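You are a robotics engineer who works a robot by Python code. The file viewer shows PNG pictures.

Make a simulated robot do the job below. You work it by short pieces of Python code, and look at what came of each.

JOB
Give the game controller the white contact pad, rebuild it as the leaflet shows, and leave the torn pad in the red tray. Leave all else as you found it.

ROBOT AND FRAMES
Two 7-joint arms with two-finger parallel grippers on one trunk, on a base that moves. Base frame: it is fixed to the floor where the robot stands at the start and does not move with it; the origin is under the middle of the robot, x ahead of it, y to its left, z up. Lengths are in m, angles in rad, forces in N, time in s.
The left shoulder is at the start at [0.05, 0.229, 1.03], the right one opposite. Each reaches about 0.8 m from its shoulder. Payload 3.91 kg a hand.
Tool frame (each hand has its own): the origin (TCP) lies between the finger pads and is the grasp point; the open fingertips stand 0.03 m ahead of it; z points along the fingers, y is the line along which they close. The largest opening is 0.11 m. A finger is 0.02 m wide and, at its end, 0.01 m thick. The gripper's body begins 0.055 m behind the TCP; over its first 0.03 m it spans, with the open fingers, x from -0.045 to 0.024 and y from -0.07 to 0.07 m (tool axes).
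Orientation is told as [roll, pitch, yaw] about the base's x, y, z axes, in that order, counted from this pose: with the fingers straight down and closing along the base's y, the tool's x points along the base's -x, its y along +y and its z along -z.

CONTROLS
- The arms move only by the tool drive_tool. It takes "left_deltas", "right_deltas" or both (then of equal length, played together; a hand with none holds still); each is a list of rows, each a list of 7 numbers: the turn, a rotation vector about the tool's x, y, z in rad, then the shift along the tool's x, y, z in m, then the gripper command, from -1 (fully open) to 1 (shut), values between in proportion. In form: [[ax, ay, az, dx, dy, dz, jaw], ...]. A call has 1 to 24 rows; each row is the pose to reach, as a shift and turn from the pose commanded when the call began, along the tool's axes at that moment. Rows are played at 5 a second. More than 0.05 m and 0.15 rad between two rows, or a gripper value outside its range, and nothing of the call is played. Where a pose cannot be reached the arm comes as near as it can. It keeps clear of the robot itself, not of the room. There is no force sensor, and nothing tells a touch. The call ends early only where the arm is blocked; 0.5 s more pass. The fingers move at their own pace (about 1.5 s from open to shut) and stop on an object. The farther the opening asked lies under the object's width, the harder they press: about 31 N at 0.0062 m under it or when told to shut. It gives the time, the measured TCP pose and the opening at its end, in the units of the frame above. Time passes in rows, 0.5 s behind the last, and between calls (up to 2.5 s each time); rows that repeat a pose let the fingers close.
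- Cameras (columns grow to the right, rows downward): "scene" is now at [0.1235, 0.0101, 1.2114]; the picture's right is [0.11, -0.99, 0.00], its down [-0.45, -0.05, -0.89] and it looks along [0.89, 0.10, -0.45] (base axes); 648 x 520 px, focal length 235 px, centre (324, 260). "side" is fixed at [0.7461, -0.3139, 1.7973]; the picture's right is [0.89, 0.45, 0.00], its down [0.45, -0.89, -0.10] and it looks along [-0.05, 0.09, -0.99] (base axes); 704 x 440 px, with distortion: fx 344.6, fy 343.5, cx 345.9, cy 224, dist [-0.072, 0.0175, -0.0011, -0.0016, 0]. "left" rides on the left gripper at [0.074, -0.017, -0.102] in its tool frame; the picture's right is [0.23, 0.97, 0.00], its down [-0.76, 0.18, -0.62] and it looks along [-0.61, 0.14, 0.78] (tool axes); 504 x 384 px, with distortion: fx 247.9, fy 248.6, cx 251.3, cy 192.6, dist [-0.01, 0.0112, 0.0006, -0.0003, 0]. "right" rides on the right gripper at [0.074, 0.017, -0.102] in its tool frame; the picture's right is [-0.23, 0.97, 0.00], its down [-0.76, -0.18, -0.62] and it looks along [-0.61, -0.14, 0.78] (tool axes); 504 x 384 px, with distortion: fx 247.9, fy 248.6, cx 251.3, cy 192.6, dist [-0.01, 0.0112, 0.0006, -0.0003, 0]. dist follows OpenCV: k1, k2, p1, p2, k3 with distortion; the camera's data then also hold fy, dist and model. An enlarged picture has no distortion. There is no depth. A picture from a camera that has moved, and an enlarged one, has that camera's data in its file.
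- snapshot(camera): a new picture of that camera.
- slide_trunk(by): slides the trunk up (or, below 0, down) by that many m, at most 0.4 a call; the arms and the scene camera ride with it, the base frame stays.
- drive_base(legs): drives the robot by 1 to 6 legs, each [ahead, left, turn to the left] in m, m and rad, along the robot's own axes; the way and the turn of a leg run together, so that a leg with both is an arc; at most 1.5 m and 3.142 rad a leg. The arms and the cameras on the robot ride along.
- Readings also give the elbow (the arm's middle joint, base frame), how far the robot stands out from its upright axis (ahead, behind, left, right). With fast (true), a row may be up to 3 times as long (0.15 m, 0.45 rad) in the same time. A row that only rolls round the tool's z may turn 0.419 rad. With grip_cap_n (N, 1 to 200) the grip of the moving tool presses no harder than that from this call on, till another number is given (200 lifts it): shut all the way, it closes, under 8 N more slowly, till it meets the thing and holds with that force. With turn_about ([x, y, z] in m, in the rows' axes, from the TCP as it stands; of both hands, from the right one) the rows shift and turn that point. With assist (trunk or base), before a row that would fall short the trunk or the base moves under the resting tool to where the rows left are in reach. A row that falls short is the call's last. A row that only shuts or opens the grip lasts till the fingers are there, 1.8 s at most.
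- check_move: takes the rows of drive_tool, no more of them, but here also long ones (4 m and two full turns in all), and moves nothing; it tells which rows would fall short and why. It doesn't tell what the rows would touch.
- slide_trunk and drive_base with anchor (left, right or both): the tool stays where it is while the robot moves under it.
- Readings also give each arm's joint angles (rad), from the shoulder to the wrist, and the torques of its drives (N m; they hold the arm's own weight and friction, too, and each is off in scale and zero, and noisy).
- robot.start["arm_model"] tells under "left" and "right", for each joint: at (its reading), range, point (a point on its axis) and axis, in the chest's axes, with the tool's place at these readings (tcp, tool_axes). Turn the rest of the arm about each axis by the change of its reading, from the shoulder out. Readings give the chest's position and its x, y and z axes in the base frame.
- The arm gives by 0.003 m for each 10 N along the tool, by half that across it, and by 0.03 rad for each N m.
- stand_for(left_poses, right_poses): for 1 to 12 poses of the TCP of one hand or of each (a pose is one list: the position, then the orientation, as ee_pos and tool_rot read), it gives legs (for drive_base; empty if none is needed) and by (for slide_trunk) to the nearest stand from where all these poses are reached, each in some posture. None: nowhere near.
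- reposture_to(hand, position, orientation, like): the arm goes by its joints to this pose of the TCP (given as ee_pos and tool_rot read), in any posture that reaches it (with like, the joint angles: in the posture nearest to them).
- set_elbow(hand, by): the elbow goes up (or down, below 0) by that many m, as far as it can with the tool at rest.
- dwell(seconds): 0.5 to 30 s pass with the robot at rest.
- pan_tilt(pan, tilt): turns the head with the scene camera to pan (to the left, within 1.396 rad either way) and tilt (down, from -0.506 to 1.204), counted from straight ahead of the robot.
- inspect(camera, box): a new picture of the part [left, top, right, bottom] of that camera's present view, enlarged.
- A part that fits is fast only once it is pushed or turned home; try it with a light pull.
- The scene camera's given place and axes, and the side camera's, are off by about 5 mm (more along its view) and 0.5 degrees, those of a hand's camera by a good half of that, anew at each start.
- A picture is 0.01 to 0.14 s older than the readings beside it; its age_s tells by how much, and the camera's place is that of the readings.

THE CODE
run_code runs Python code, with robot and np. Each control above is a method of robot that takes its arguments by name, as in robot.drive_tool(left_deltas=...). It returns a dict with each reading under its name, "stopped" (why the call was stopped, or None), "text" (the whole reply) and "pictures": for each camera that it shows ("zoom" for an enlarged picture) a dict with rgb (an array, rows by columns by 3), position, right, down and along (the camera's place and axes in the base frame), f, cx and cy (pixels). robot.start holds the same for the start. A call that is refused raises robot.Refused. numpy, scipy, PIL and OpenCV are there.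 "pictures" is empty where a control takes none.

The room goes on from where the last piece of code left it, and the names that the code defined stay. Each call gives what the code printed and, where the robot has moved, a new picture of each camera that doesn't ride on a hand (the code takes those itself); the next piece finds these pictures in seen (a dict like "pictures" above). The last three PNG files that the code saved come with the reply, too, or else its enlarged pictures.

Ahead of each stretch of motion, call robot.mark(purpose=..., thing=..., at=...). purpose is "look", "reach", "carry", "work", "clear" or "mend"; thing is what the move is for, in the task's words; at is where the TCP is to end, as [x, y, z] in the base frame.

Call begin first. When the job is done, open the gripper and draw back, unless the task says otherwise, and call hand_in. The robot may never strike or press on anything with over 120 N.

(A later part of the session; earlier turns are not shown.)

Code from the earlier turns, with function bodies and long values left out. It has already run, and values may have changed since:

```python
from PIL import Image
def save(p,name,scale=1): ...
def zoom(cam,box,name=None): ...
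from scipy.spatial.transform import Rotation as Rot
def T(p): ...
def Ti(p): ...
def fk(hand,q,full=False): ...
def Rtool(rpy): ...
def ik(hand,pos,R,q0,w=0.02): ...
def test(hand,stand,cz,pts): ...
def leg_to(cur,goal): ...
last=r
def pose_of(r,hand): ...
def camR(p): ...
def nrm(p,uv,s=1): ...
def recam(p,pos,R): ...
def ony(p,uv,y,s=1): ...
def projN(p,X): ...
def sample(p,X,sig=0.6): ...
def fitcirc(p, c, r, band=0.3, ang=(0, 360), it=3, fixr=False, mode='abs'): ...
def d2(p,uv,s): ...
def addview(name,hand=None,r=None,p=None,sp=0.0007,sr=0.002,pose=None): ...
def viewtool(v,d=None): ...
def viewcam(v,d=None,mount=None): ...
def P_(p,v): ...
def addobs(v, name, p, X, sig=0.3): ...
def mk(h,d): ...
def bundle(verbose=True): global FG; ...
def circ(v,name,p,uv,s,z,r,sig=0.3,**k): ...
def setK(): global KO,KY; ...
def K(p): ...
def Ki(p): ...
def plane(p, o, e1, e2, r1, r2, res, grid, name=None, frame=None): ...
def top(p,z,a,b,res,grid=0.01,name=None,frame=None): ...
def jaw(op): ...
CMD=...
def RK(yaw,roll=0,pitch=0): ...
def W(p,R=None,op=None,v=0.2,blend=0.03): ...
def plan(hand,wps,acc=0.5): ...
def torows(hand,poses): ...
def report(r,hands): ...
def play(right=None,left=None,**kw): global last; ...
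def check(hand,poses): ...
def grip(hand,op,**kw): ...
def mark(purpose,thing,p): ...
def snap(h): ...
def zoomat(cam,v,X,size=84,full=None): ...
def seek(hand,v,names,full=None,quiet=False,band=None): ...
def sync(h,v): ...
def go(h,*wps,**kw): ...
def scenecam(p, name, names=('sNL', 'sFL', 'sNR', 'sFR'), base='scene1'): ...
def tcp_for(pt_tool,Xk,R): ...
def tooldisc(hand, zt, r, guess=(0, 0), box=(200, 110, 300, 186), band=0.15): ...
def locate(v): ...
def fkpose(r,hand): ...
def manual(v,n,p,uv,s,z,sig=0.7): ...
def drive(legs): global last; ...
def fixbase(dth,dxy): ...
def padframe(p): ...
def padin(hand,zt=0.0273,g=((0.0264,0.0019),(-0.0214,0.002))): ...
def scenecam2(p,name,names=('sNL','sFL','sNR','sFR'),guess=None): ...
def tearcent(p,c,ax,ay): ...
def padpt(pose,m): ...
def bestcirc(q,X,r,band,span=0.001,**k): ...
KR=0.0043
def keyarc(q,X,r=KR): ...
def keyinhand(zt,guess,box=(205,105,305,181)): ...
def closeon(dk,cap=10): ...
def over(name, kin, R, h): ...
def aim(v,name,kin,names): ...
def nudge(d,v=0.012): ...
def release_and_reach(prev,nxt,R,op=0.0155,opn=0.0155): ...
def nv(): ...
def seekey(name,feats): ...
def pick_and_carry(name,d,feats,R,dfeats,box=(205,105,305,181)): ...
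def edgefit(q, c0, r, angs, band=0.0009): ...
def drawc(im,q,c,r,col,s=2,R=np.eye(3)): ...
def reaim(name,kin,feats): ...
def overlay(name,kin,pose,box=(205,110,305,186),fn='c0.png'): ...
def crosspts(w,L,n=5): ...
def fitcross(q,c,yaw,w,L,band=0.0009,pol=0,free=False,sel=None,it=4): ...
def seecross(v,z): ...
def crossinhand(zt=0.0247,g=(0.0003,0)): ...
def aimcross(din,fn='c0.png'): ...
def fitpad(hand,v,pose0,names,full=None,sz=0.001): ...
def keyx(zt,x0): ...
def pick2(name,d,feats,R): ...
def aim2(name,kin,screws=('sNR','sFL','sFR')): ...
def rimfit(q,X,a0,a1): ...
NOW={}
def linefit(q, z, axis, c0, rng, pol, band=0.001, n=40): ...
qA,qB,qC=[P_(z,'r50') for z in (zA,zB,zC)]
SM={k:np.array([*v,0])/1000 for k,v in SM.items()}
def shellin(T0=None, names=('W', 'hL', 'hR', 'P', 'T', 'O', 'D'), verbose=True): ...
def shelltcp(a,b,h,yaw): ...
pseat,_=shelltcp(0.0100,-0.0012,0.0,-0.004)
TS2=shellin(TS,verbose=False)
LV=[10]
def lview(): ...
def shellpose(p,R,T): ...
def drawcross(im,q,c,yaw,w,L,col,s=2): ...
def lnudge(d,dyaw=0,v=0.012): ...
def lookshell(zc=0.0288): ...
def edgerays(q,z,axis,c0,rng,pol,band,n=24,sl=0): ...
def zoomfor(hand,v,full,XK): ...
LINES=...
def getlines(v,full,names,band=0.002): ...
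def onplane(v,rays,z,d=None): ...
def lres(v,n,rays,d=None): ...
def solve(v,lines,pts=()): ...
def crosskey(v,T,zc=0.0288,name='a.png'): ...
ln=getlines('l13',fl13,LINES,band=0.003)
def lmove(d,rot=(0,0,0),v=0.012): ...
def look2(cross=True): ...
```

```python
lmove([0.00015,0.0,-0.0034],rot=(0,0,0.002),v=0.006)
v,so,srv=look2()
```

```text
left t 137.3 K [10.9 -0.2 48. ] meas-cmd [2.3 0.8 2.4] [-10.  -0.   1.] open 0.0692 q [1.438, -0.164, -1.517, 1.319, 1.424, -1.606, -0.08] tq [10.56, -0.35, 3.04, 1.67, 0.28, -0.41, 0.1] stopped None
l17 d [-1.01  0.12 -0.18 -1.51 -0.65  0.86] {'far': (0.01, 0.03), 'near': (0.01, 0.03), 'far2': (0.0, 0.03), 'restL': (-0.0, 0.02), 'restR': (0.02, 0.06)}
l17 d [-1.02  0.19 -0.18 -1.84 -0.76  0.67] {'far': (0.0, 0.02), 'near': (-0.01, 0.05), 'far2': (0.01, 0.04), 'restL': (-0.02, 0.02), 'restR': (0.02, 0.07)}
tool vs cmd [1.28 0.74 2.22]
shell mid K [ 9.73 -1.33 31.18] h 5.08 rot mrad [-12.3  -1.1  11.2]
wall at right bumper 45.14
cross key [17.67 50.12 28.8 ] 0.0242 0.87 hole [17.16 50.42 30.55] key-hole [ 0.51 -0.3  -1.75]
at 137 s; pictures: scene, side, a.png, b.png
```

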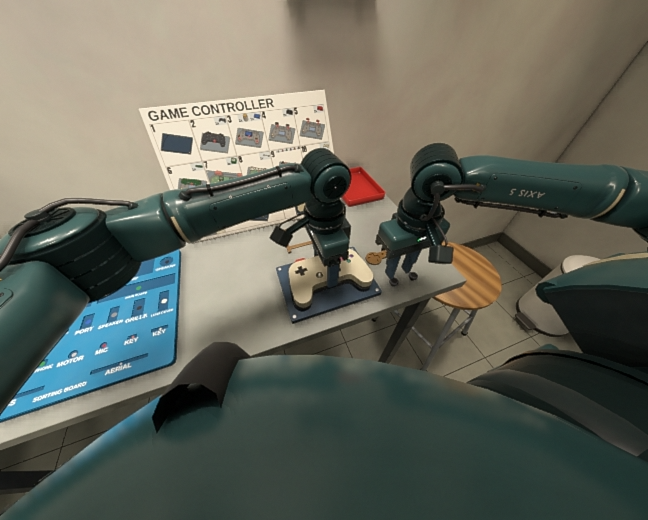

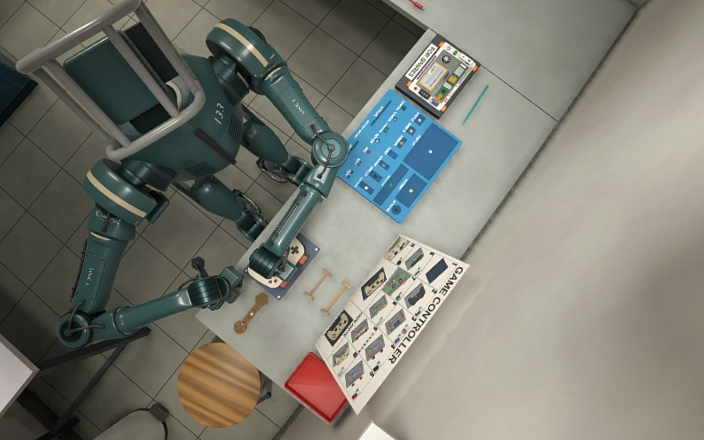

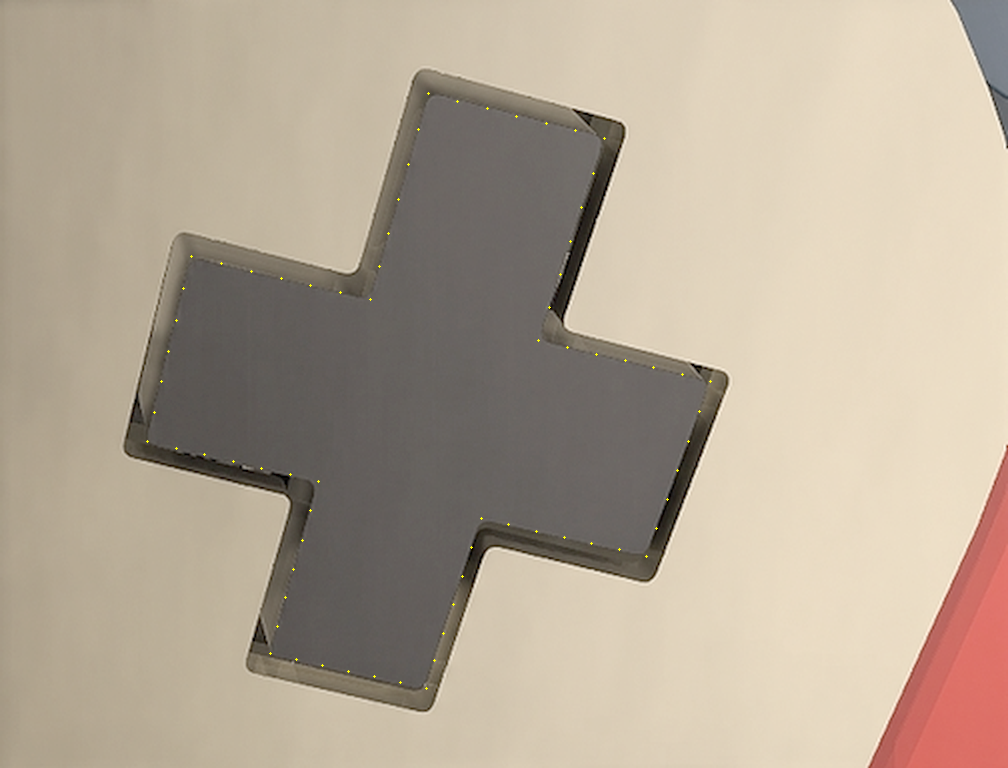

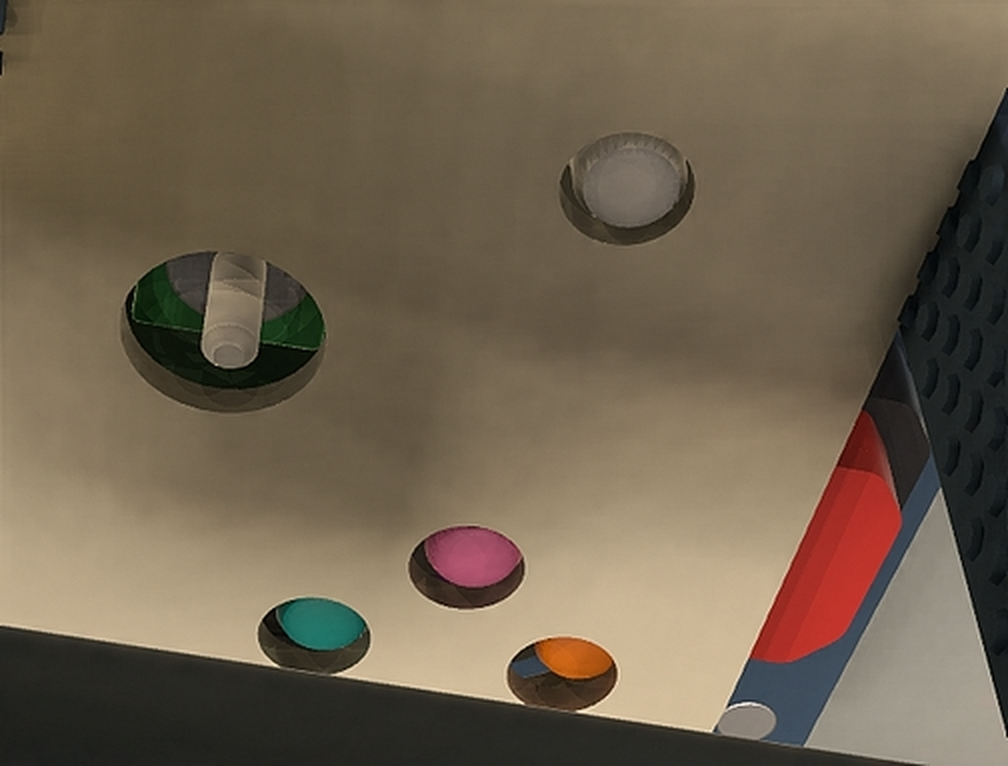

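```python
def keyoffs(v,T,zk=0.0277,names='WPTO'):
    p,R=viewtool(v);out={}
    z=zoom('left',[210,196,294,260]);zw=zoom('left',[226,140,310,204]);ims={}
    for n in names:
        zz=zw if n=='W' else z;q=P_(zz,v);hole=p+R@(T[0]+T[1]@SM[n]);X=hole.copy();X[2]=KO[2]+zk
        best=None
        for dx in (0,0.0007,0.0014,-0.0007):
          for dy in (0,-0.0007,0.0007):
            o=fitcirc(q,X+Ki([dx,dy,0])-KO,KR,band=0.12,ang=(185+np.degrees(KY),310+np.degrees(KY)),fixr=True,mode='down')
            if best is None or o[3]>best[3]:best=o
        print(n,'key',np.round(K(best[0])*1000,2),'key-hole',np.round((K(best[0])-K(hole))*1000,2),round(best[3],2));out[n]=best[0]
        if n!='W':
            im=ims.setdefault(0,(255*(np.array(Image.fromarray(z['rgb']).resize((1512,1152),Image.LANCZOS))/255.)**0.7).astype(np.uint8))
            drawc(im,q,best[0],KR,(255,255,0),s=3);drawc(im,q,hole-[0,0,0.0025],0.00495,(0,255,255),s=3)
    Image.fromarray(ims[0][200:900,200:1300]).save('c.png');return out
ko=keyoffs(v,TS2)
```

```text
W key [21.47 -2.51 27.7 ] key-hole [ 0.74 -1.3  -3.49] 0.9
P key [ 19.35 -43.45  27.7 ] key-hole [ 1.16 -1.79 -3.98] 0.97
T key [  8.12 -54.7   27.7 ] key-hole [ 1.06 -1.67 -4.11] 1.0
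O key [ 31.74 -53.12  27.7 ] key-hole [ 2.18 -0.34 -4.13] 0.94
at 137 s; pictures: c.png
```

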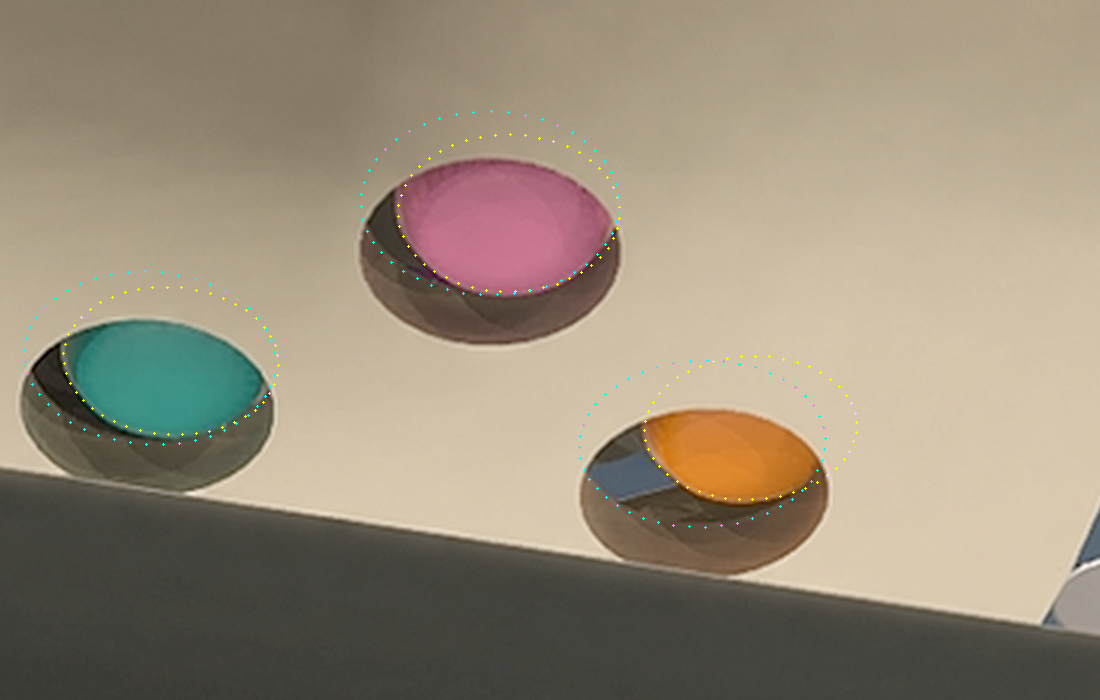

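```python
def trig(v):
    qL=P_(zoom('left',[262,175,346,239]),v);qL2=P_(zoom('left',[310,50,410,126]),v)
    a=linefit(qL,0.02,0,0.0588,(-0.05,-0.04),0,band=0.0013);b=linefit(qL2,0.02,0,0.059,(0.036,0.048),0,band=0.0013);print('bumper far edges R',a,'L',b);return qL
qL=trig(v);top(qL,0.02,(0.04,0.07),(-0.07,-0.02),0.00005,grid=0.002,name='a.png')
vr=nv();fr=snap('right');seek('right',vr,['sNR'],fr,band=0.4);locate(vr)
qr=P_(zoom('right',[380,100,500,191]),vr);print('near rim outer',linefit(qr,0.0092,0,-0.0245,(-0.032,-0.012),1),'inner',linefit(qr,0.0092,0,-0.0219,(-0.032,-0.012),-1))
qr2=P_(zoom('right',[310,95,410,171]),vr);top(qr2,0.0092,(-0.065,-0.015),(-0.09,-0.04),0.00006,grid=0.005,name='b.png')
print('grip tip outer now',linefit(qr2,0.0092,0,-0.0578,(-0.070,-0.064),1),'before',linefit(qA,0.0092,0,-0.0578,(-0.070,-0.064),1))
print('right outer now',linefit(qr2,0.0092,1,-0.0843,(-0.040,-0.034),1),'before',linefit(qA,0.0092,1,-0.0843,(-0.040,-0.034),0))
```

```text
bumper far edges R (np.float64(60.1), np.float64(-0.1), 0.7) L (np.float64(60.15), np.float64(0.1), 1.0)
r51 sNR [-0.26  0.08  0.  ] 3.3 1.0
r51 tool K [ -54.78 -135.46   59.28] vs cmd [ 0.36  0.3  -0.72] rot [-0.  -0.1 -2.3] maxres 0.0
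near rim outer (np.float64(-24.92), np.float64(3.6), 0.55) inner (np.float64(-21.08), np.float64(-24.2), 0.38)
grip tip outer now (np.float64(-57.8), np.float64(93.9), 0.6) before (np.float64(-57.66), np.float64(101.8), 0.78)
right outer now (np.float64(-84.64), np.float64(-169.2), 0.65) before (np.float64(-84.3), np.float64(-28.4), 0.5)
at 137 s; pictures: a.png, b.png
```

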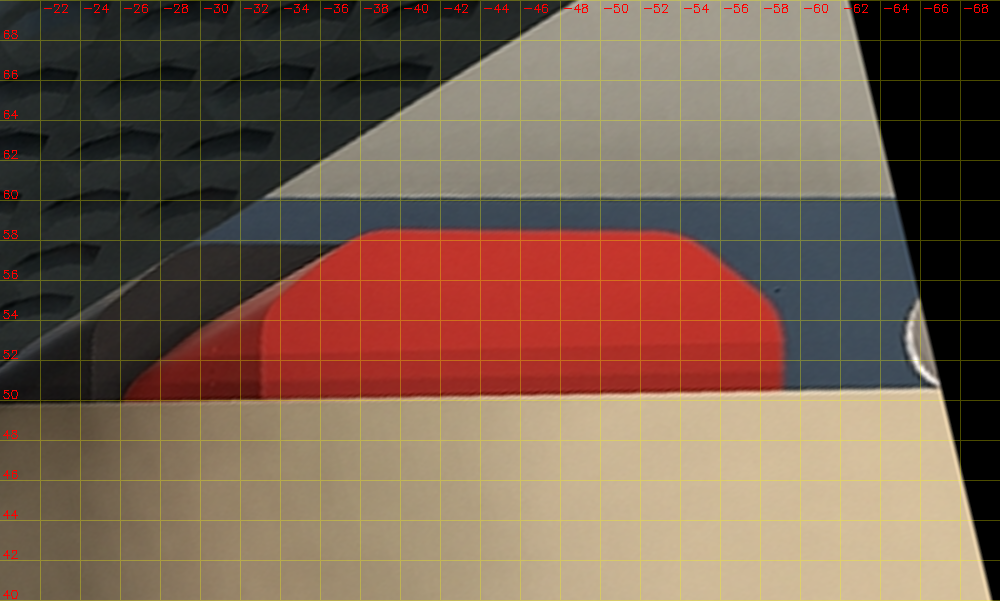

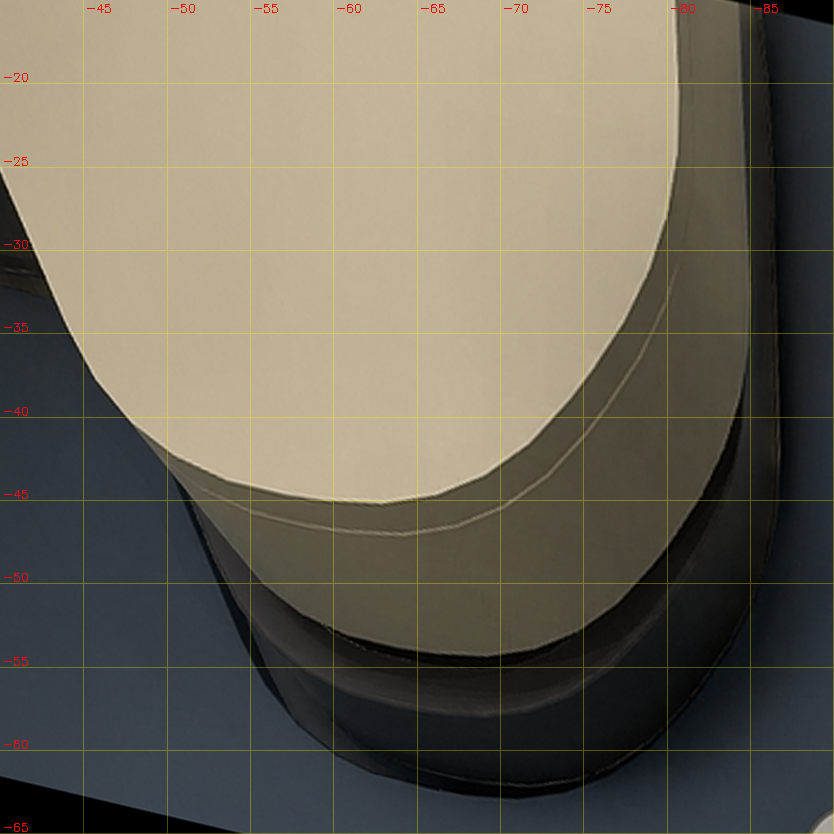

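```python
c=CMD['left'];p1=c['p']+[0,0,0.0068]
R1=Rot.from_euler('z',-0.016).as_matrix()@c['R'];p2=p1+Ki([-0.0058,0.0,0])-KO
mark('mend','contact pad',p2+Ki([-0.0025,0,0])-KO)
go('left',W(p1,v=0.015,blend=0.0005),W(p2,R1,v=0.012))
v,so,srv=look2(cross=False);print('inner wall at orange',(so[0]+0.03212+0.052*srv[2]-0.008*srv[1]*2)*1000)
z=zoom('left',[250,40,350,116]);save(z,'a.png',2)
```

```text
left t 138.8 K [ 5.2  0.4 51.8] meas-cmd [ 2.4  1.4 -0.6] [ 7.  4. -0.] open 0.0692 q [1.471, -0.171, -1.531, 1.33, 1.466, -1.613, -0.079] tq [12.83, -1.06, 5.89, 1.74, 0.16, -0.02, 0.08] stopped None
l18 d [-1.22 -0.44 -0.07 -1.58  0.02 -0.09] {'far': (-0.01, 0.02), 'near': (0.03, 0.32), 'far2': (-0.01, 0.35), 'restL': (0.02, 0.02), 'restR': (0.03, 0.06)}
l18 d [-1.22 -0.52 -0.04 -1.1   0.07  0.37] {'far': (0.0, 0.02), 'near': (-0.0, 0.2), 'far2': (0.01, 0.13), 'restL': (-0.01, 0.02), 'restR': (-0.0, 0.05)}
tool vs cmd [ 1.3   0.65 -0.64]
shell mid K [ 3.8  -1.14 35.11] h 9.01 rot mrad [ 4.3  6.9 -6.1]
wall at right bumper 38.12
inner wall at orange 35.488870755805955
at 139 s; pictures: scene, side, b.png, a.png
```

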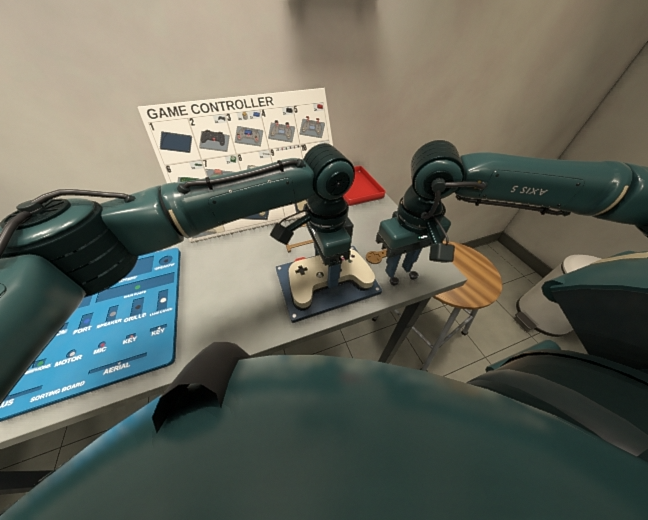

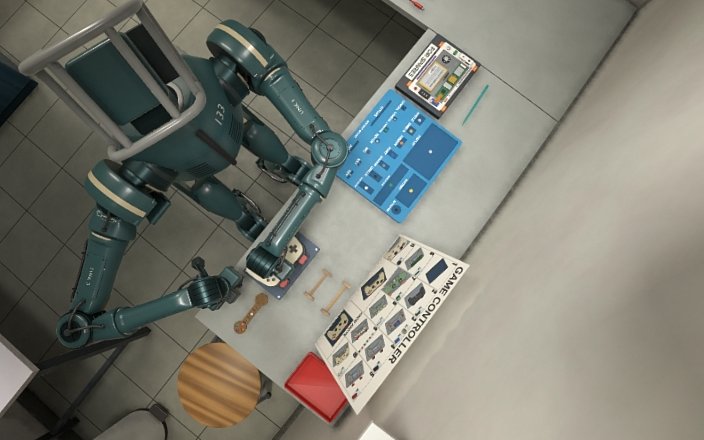

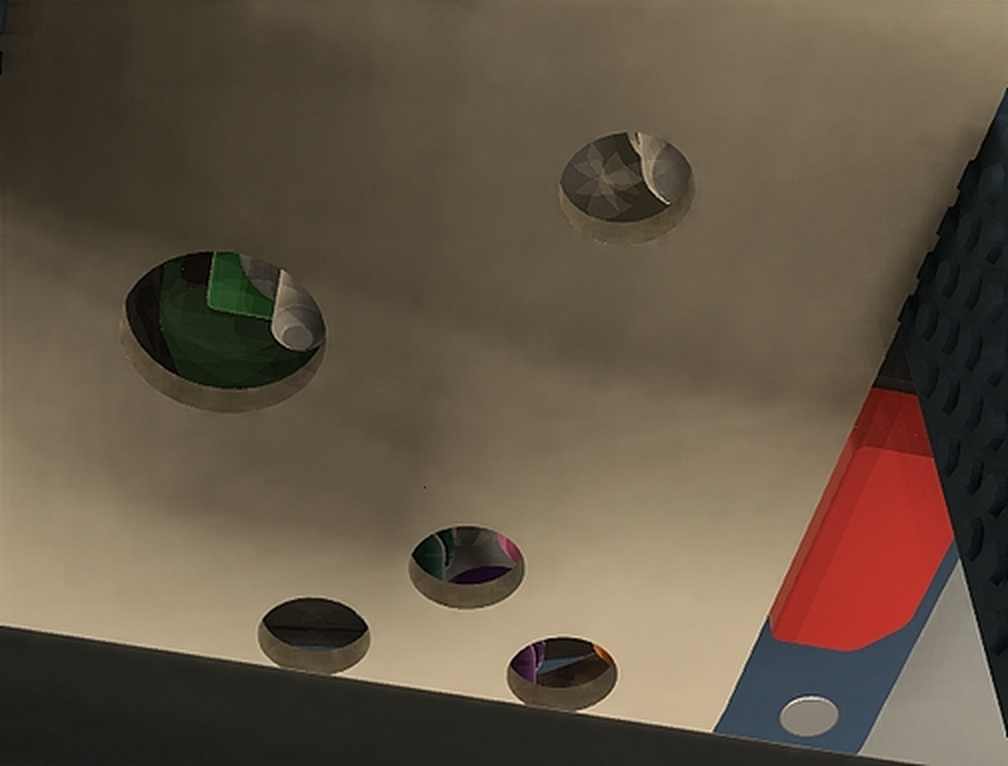

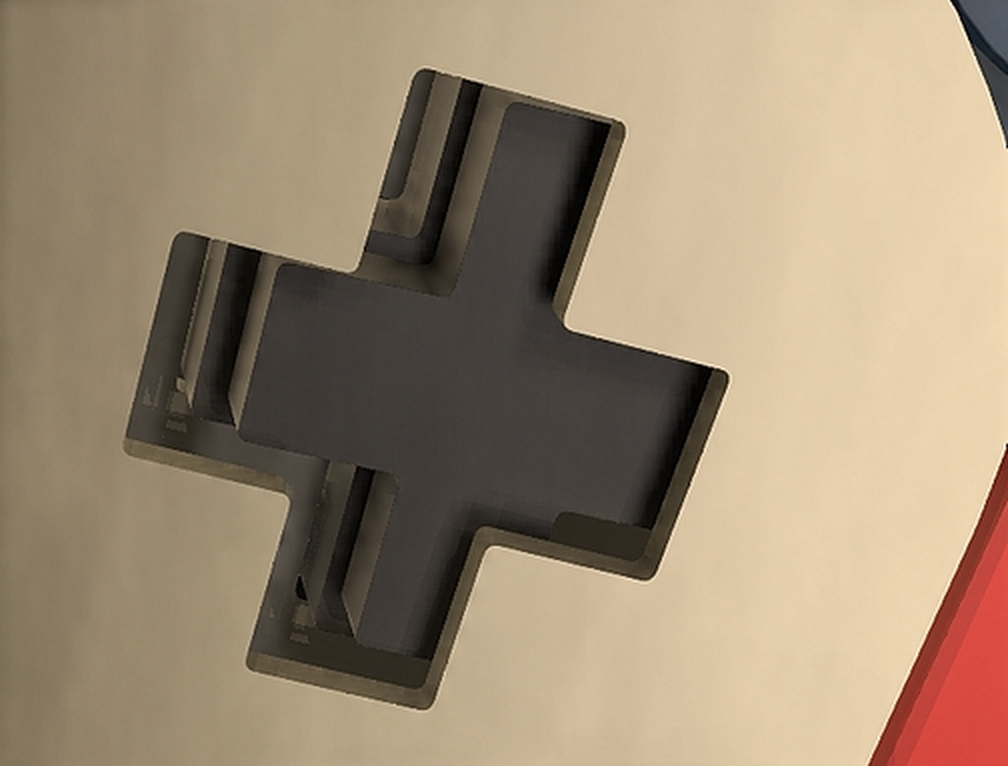

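```python
def stems(v):
    out={}
    for n,box in (('dL',[195,100,279,164]),('dR',[180,160,264,224])):
        q=P_(zoom('left',box),v);X=NOW[n]+[0,0,0.0103];best=None
        for dx in (0,-0.0006,0.0006):
            o=fitcirc(q,X+Ki([dx,-0.0003,0])-KO,0.0022,band=0.25,ang=(180+np.degrees(KY),330+np.degrees(KY)),fixr=True,mode='down')
            if best is None or o[3]>best[3]:best=o
        print(n,'stem',np.round(K(best[0])*1000,2),round(best[3],2));out[n]=best[0]
    return out
stems(v);crosskey(v,TS2)
lmove([-0.0018,0.0,0.0006],v=0.006)
v,so,srv=look2(cross=True);print('inner wall at orange',(so[0]+0.03212+0.052*srv[2]-0.008*srv[1]*2)*1000)
```

```text
dL stem [-6.06 17.68 31.3 ] 1.0
dR stem [ -6.3  -22.05  31.33] 1.0
cross key [16.57 50.32 28.8 ] 0.0138 0.75 hole [12.11 50.48 35.27] key-hole [ 4.46 -0.16 -6.47]
left t 139.5 K [ 2.3 -1.2 52.9] meas-cmd [ 1.3 -0.3 -0.1] [ 7.  4. -0.] open 0.0692 q [1.473, -0.171, -1.529, 1.333, 1.468, -1.614, -0.073] tq [13.89, -1.73, 5.91, 2.0, 0.16, -0.1, 0.1] stopped None
l19 d [ 0.11  0.46 -0.22 -1.73 -0.18 -0.35] {'far': (0.0, 0.03), 'near': (0.08, 0.91), 'far2': (-0.06, 0.39), 'restL': (-0.0, 0.03), 'restR': (0.02, 0.09)}
l19 d [ 0.05  0.3  -0.15 -0.58 -0.41  0.49] {'far': (-0.0, 0.01), 'near': (0.01, 0.23), 'far2': (-0.02, 0.23), 'restL': (-0.01, 0.02), 'restR': (0.01, 0.07)}
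tool vs cmd [ 1.26  0.01 -0.24]
shell mid K [ 1.96 -1.77 36.1 ] h 10.0 rot mrad [ 4.9  6.5 -6. ]
wall at right bumper 36.31
cross key [16.33 51.59 28.8 ] 0.0393 0.67 hole [10.27 49.85 36.3 ] key-hole [ 6.06  1.74 -7.5 ]
inner wall at orange 33.669578330633655
at 140 s; pictures: scene, side, a.png, b.png
```

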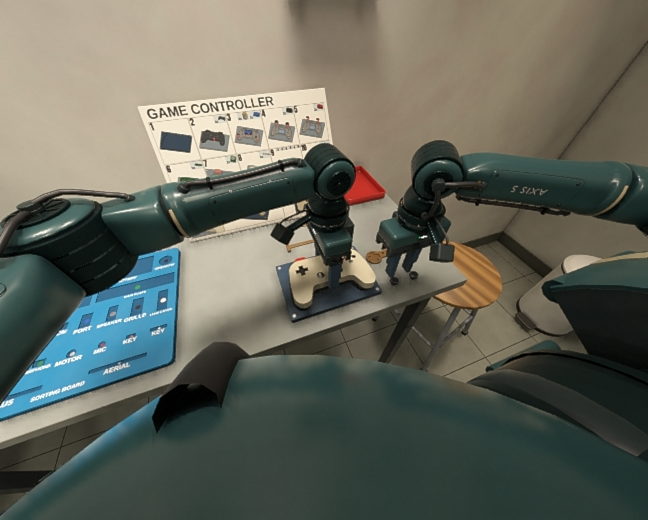

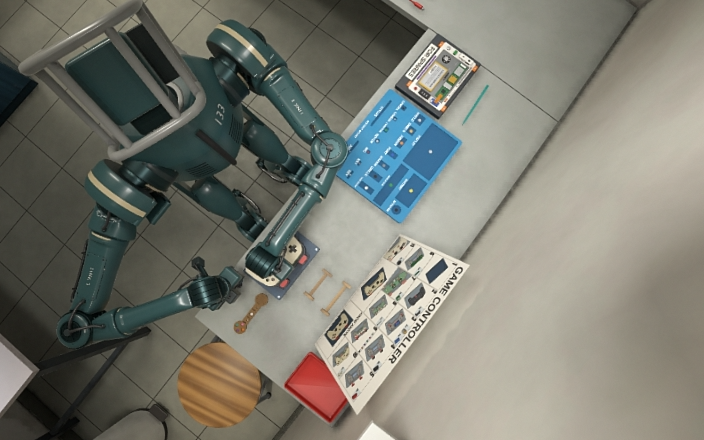

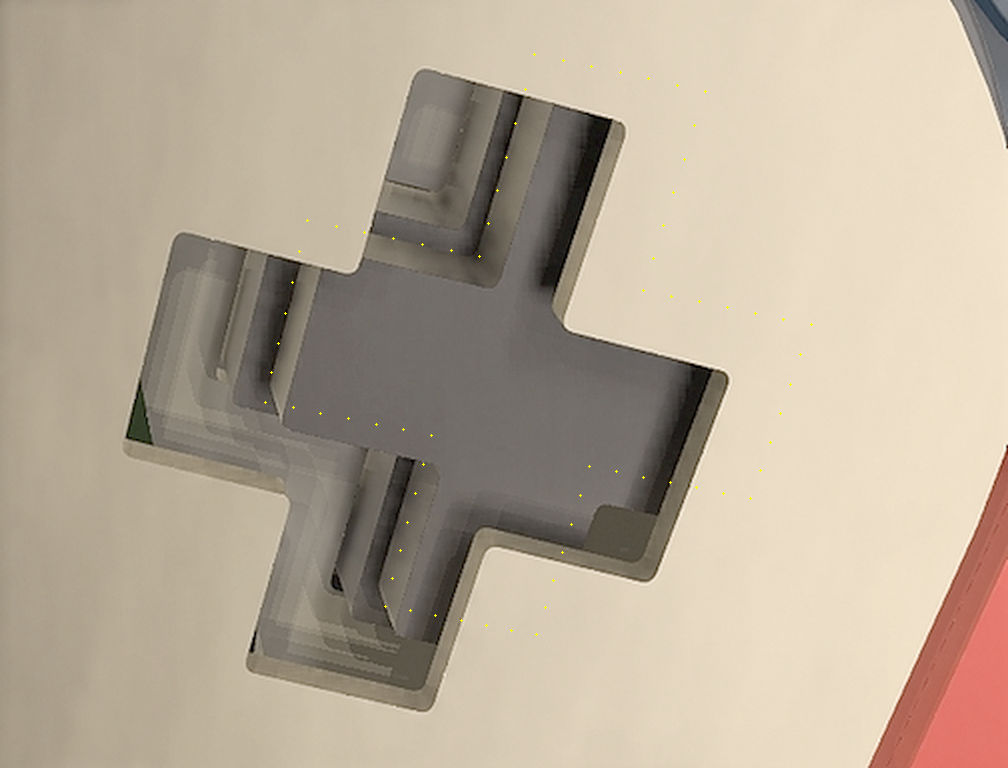

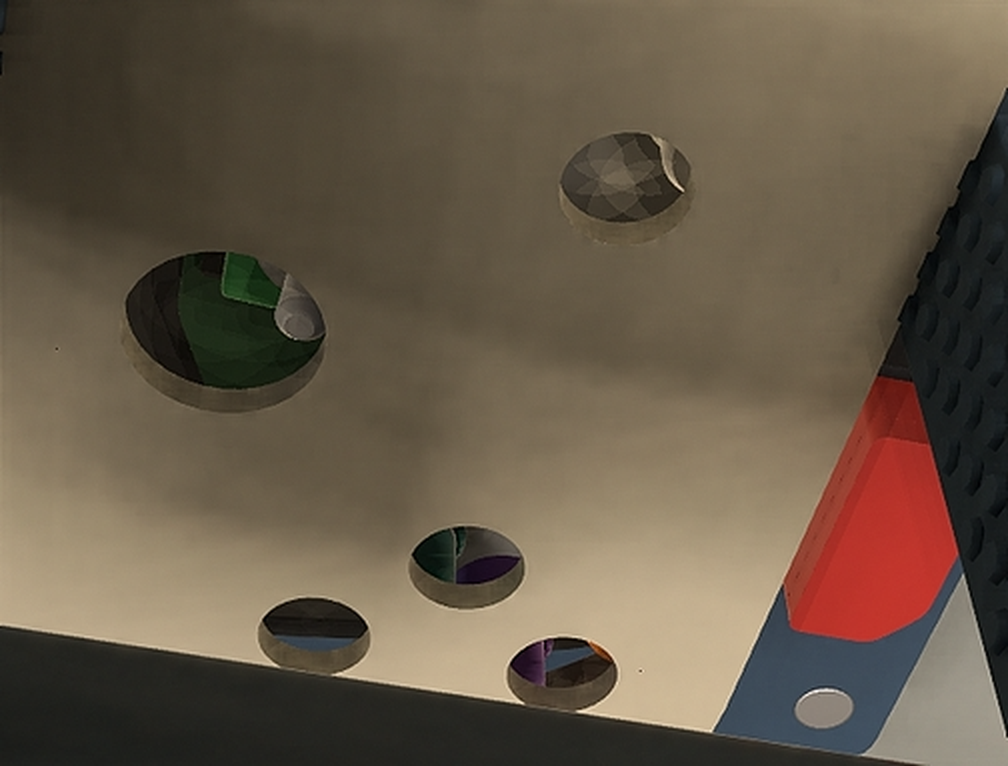

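```python
c=CMD['left'];p1=c['p']+Ki([0.0062,0.0004,-0.0005])-KO;p2=c['p']+Ki([0.0079,0.00045,-0.0033])-KO
R1=Rot.from_rotvec(Ki(np.array([-0.002,-0.004,0.004]))-KO).as_matrix()@c['R']
mark('carry','top shell',pseat)
go('left',W(p1,R1,v=0.015,blend=0.001),W(p2,R1,v=0.01))
v,so,srv=look2();stems(v);ko=keyoffs(v,TS2,zk=0.0287)
```

```text
left t 140.7 K [10.2  0.3 48.6] meas-cmd [ 1.3  0.8 -1.1] [4. 2. 5.] open 0.0692 q [1.468, -0.169, -1.534, 1.316, 1.456, -1.604, -0.086] tq [13.17, -0.8, 6.06, 1.5, 0.14, 0.06, 0.05] stopped None
l20 d [-0.29  0.08  0.23 -0.47 -1.44 -1.25] {'far': (0.01, 0.02), 'near': (-0.01, 0.03), 'far2': (0.01, 0.03), 'restL': (-0.02, 0.02), 'restR': (0.03, 0.05)}
l20 d [-0.31  0.08  0.25 -0.49 -1.66 -1.21] {'far': (0.01, 0.02), 'near': (-0.02, 0.07), 'far2': (0.01, 0.03), 'restL': (-0.02, 0.03), 'restR': (0.02, 0.06)}
tool vs cmd [ 1.    0.8  -0.84]
shell mid K [ 9.73 -0.62 32.2 ] h 6.1 rot mrad [ 0.2 -0.7  1.3]
wall at right bumper 44.59
cross key [17.52 50.23 28.8 ] 0.0079 0.9 hole [17.67 51.06 32.22] key-hole [-0.15 -0.83 -3.42]
dL stem [-6.61 17.67 31.3 ] 1.0
dR stem [ -6.21 -21.82  31.33] 1.0
W key [20.7 -1.7 28.7] key-hole [-0.03 -1.1  -3.51] 1.0
P key [ 18.2  -42.36  28.7 ] key-hole [ 0.41 -1.33 -3.5 ] 0.96
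T key [  6.78 -53.13  28.7 ] key-hole [ 0.23 -0.84 -3.49] 0.92
O key [ 29.2  -53.65  28.7 ] key-hole [ 0.16 -1.39 -3.5 ] 0.8
at 141 s; pictures: scene, side, a.png, b.png, c.png
```

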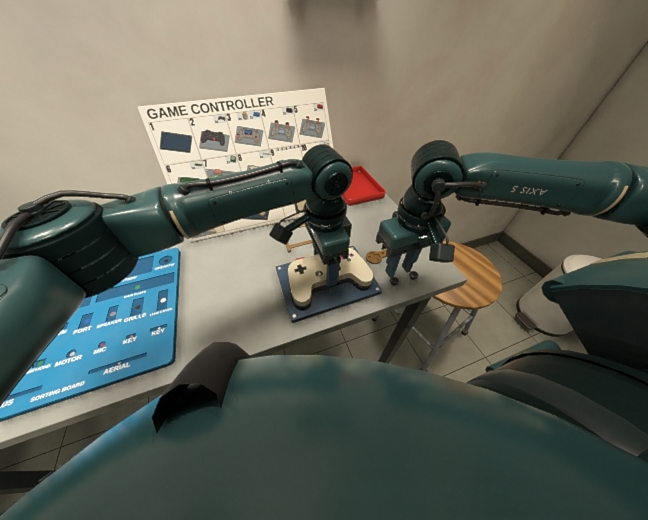

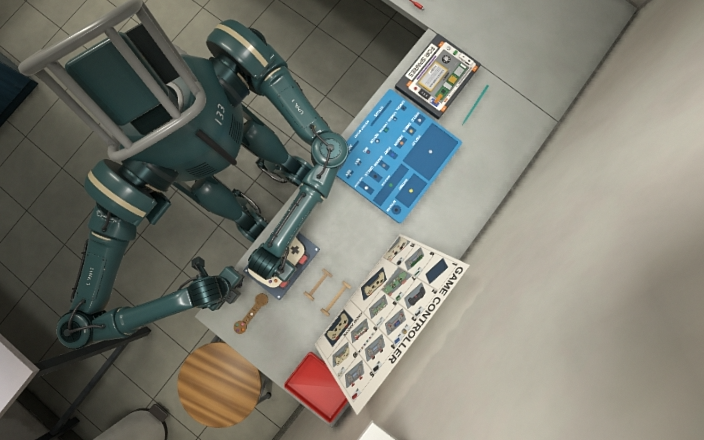

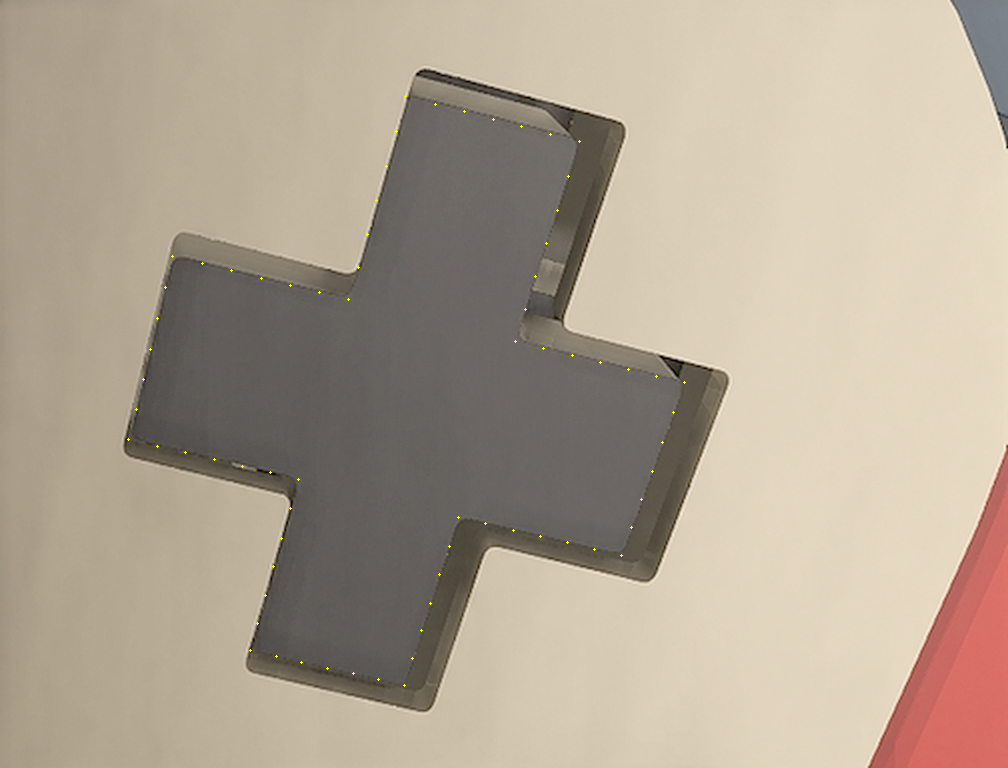

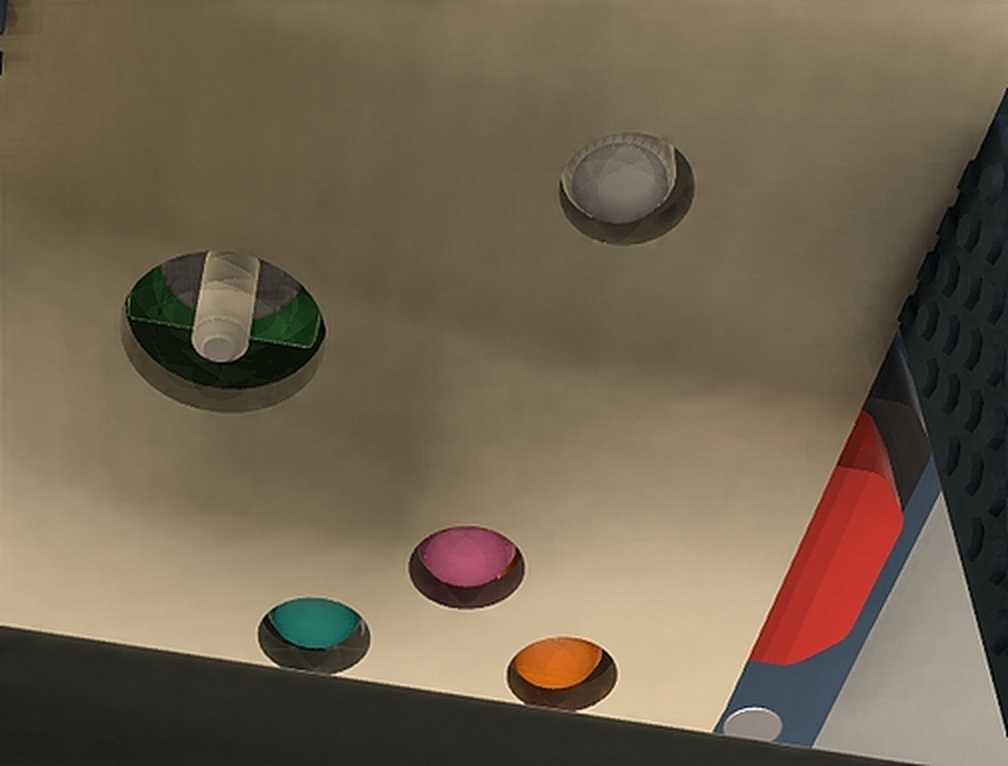

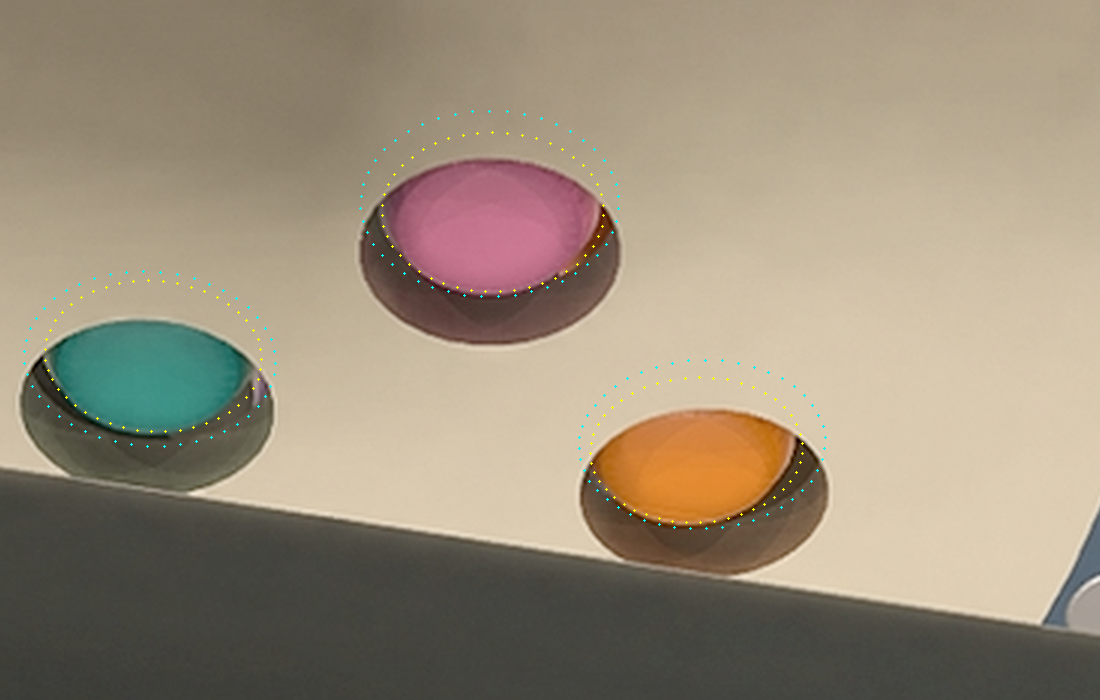

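```python
lmove([0.0001,-0.0010,-0.0003],v=0.008)
v,so,srv=look2();ko=keyoffs(v,TS2,zk=0.0287)
```

```text
left t 141.3 K [ 8.7 -0.4 48.2] meas-cmd [-0.3  1.1 -1.2] [4. 2. 5.] open 0.0692 q [1.468, -0.173, -1.534, 1.312, 1.456, -1.604, -0.086] tq [13.4, -1.5, 5.57, 1.19, 0.12, -0.07, 0.07] stopped None
l21 d [ 0.86 -0.26  0.63 -0.35 -1.23 -1.15] {'far': (-0.0, 0.03), 'near': (-0.01, 0.02), 'far2': (0.01, 0.03), 'restL': (-0.01, 0.02), 'restR': (0.02, 0.05)}
l21 d [ 0.85 -0.23  0.64 -0.51 -1.52 -1.16] {'far': (-0.01, 0.02), 'near': (0.01, 0.06), 'far2': (0.0, 0.03), 'restL': (-0.02, 0.01), 'restR': (0.01, 0.05)}
tool vs cmd [ 0.6   1.02 -0.55]
shell mid K [ 9.43 -1.4  32.19] h 6.09 rot mrad [ 0.2 -0.5  1.3]
wall at right bumper 44.29
cross key [17.52 50.4  28.8 ] 0.0083 0.9 hole [17.36 50.28 32.21] key-hole [ 0.16  0.12 -3.41]
W key [20.65 -1.72 28.7 ] key-hole [ 0.23 -0.34 -3.5 ] 1.0
P key [ 18.22 -42.35  28.7 ] key-hole [ 0.74 -0.55 -3.49] 0.99
T key [  6.77 -53.11  28.7 ] key-hole [ 0.52 -0.04 -3.48] 0.96
O key [ 29.18 -53.6   28.7 ] key-hole [ 0.43 -0.56 -3.49] 0.91
at 141 s; pictures: scene, side, a.png, b.png, c.png
```

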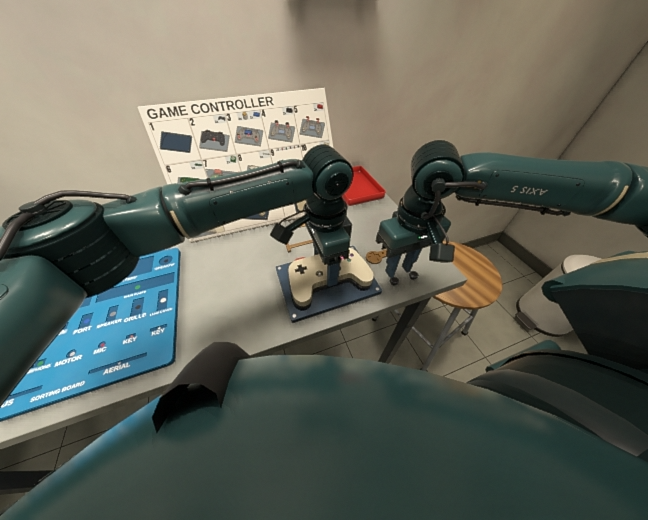

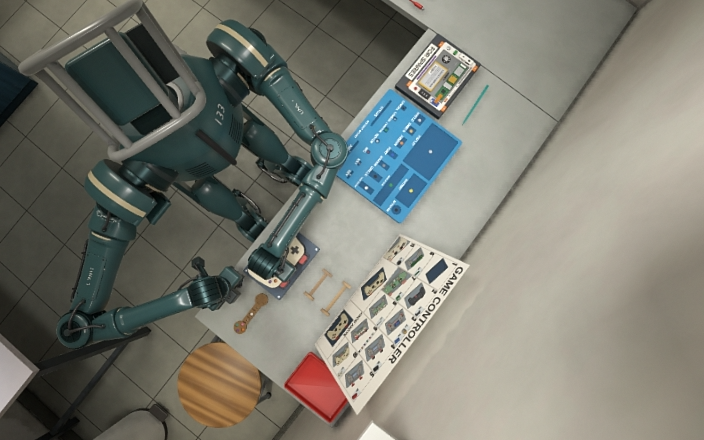

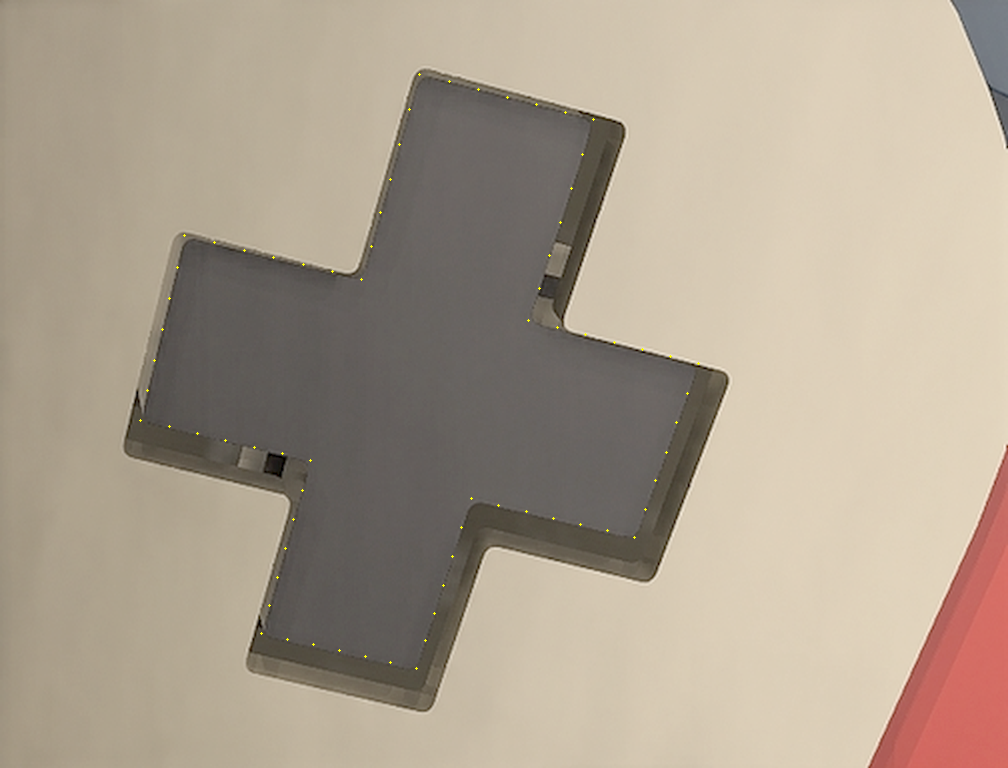

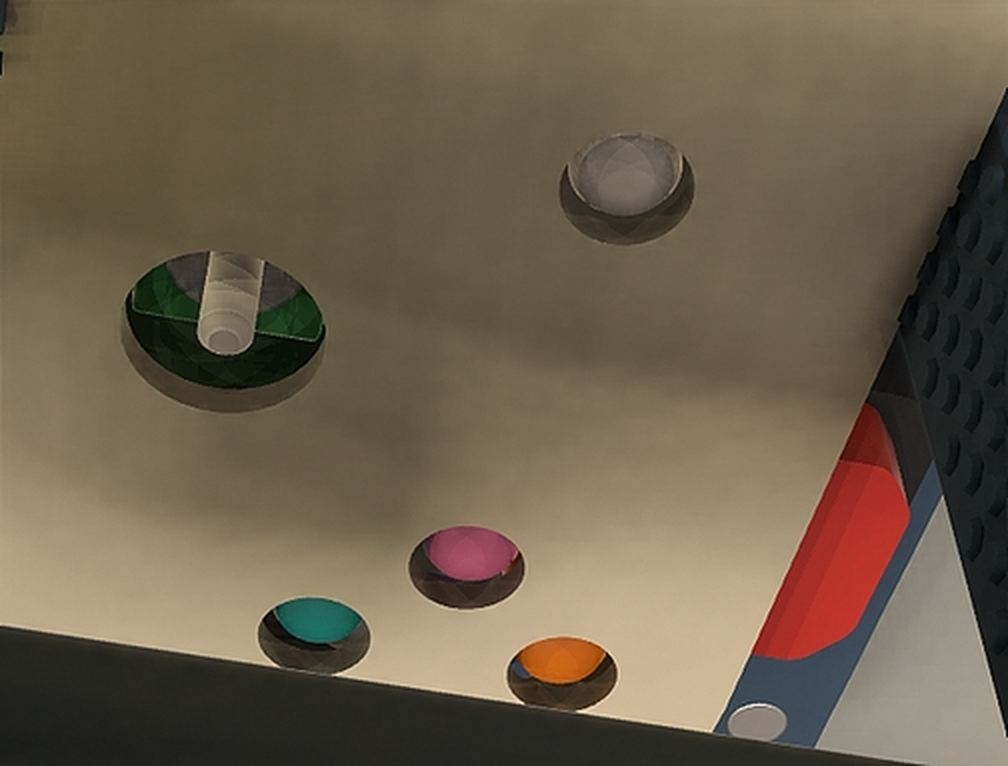

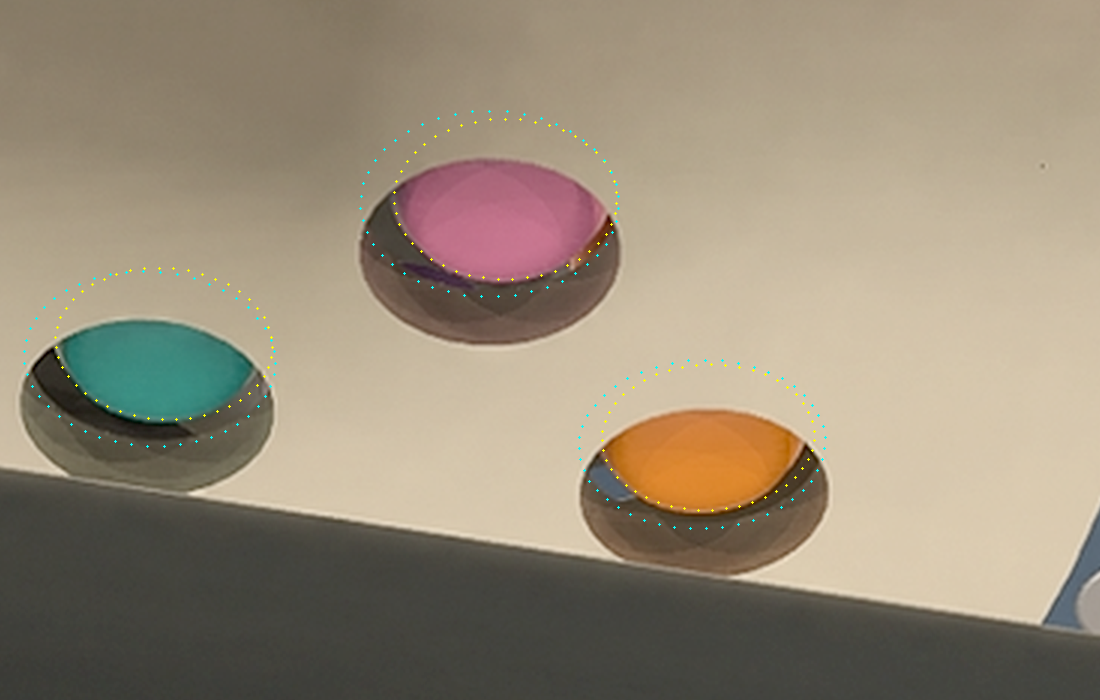

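```python
c=CMD['left'];p1=c['p']+Ki([0.0005,-0.0002,-0.0006])-KO;p2=p1+[0,0,-0.0032]
go('left',W(p1,v=0.005,blend=0.0002),W(p2,v=0.006))
v,so,srv=look2()
```

```text
left t 142.3 K [11.2 -0.6 44.2] meas-cmd [ 1.7  1.1 -1.4] [5. 2. 5.] open 0.0692 q [1.463, -0.175, -1.538, 1.307, 1.452, -1.6, -0.091] tq [12.95, -2.17, 5.99, 1.13, 0.06, 0.34, 0.09] stopped None
l22 d [-0.73  0.1   1.52 -1.28 -1.97 -0.9 ] {'far': (-0.0, 0.02), 'near': (-0.01, 0.03), 'far2': (0.01, 0.11), 'restL': (-0.02, 0.0), 'restR': (0.02, 0.04)}
l22 d [-0.73  0.05  1.48 -0.93 -1.8  -1.  ] {'far': (-0.0, 0.02), 'near': (-0.01, 0.07), 'far2': (0.01, 0.04), 'restL': (-0.02, 0.01), 'restR': (0.03, 0.07)}
tool vs cmd [0.97 1.06 0.09]
shell mid K [10.31 -1.53 29.03] h 2.93 rot mrad [ 1.8 -0.9  1.5]
wall at right bumper 45.18
cross key [17.76 50.1  28.8 ] 0.0029 0.91 hole [18.23 50.16 29.14] key-hole [-0.47 -0.05 -0.34]
at 142 s; pictures: scene, side, a.png, b.png
```

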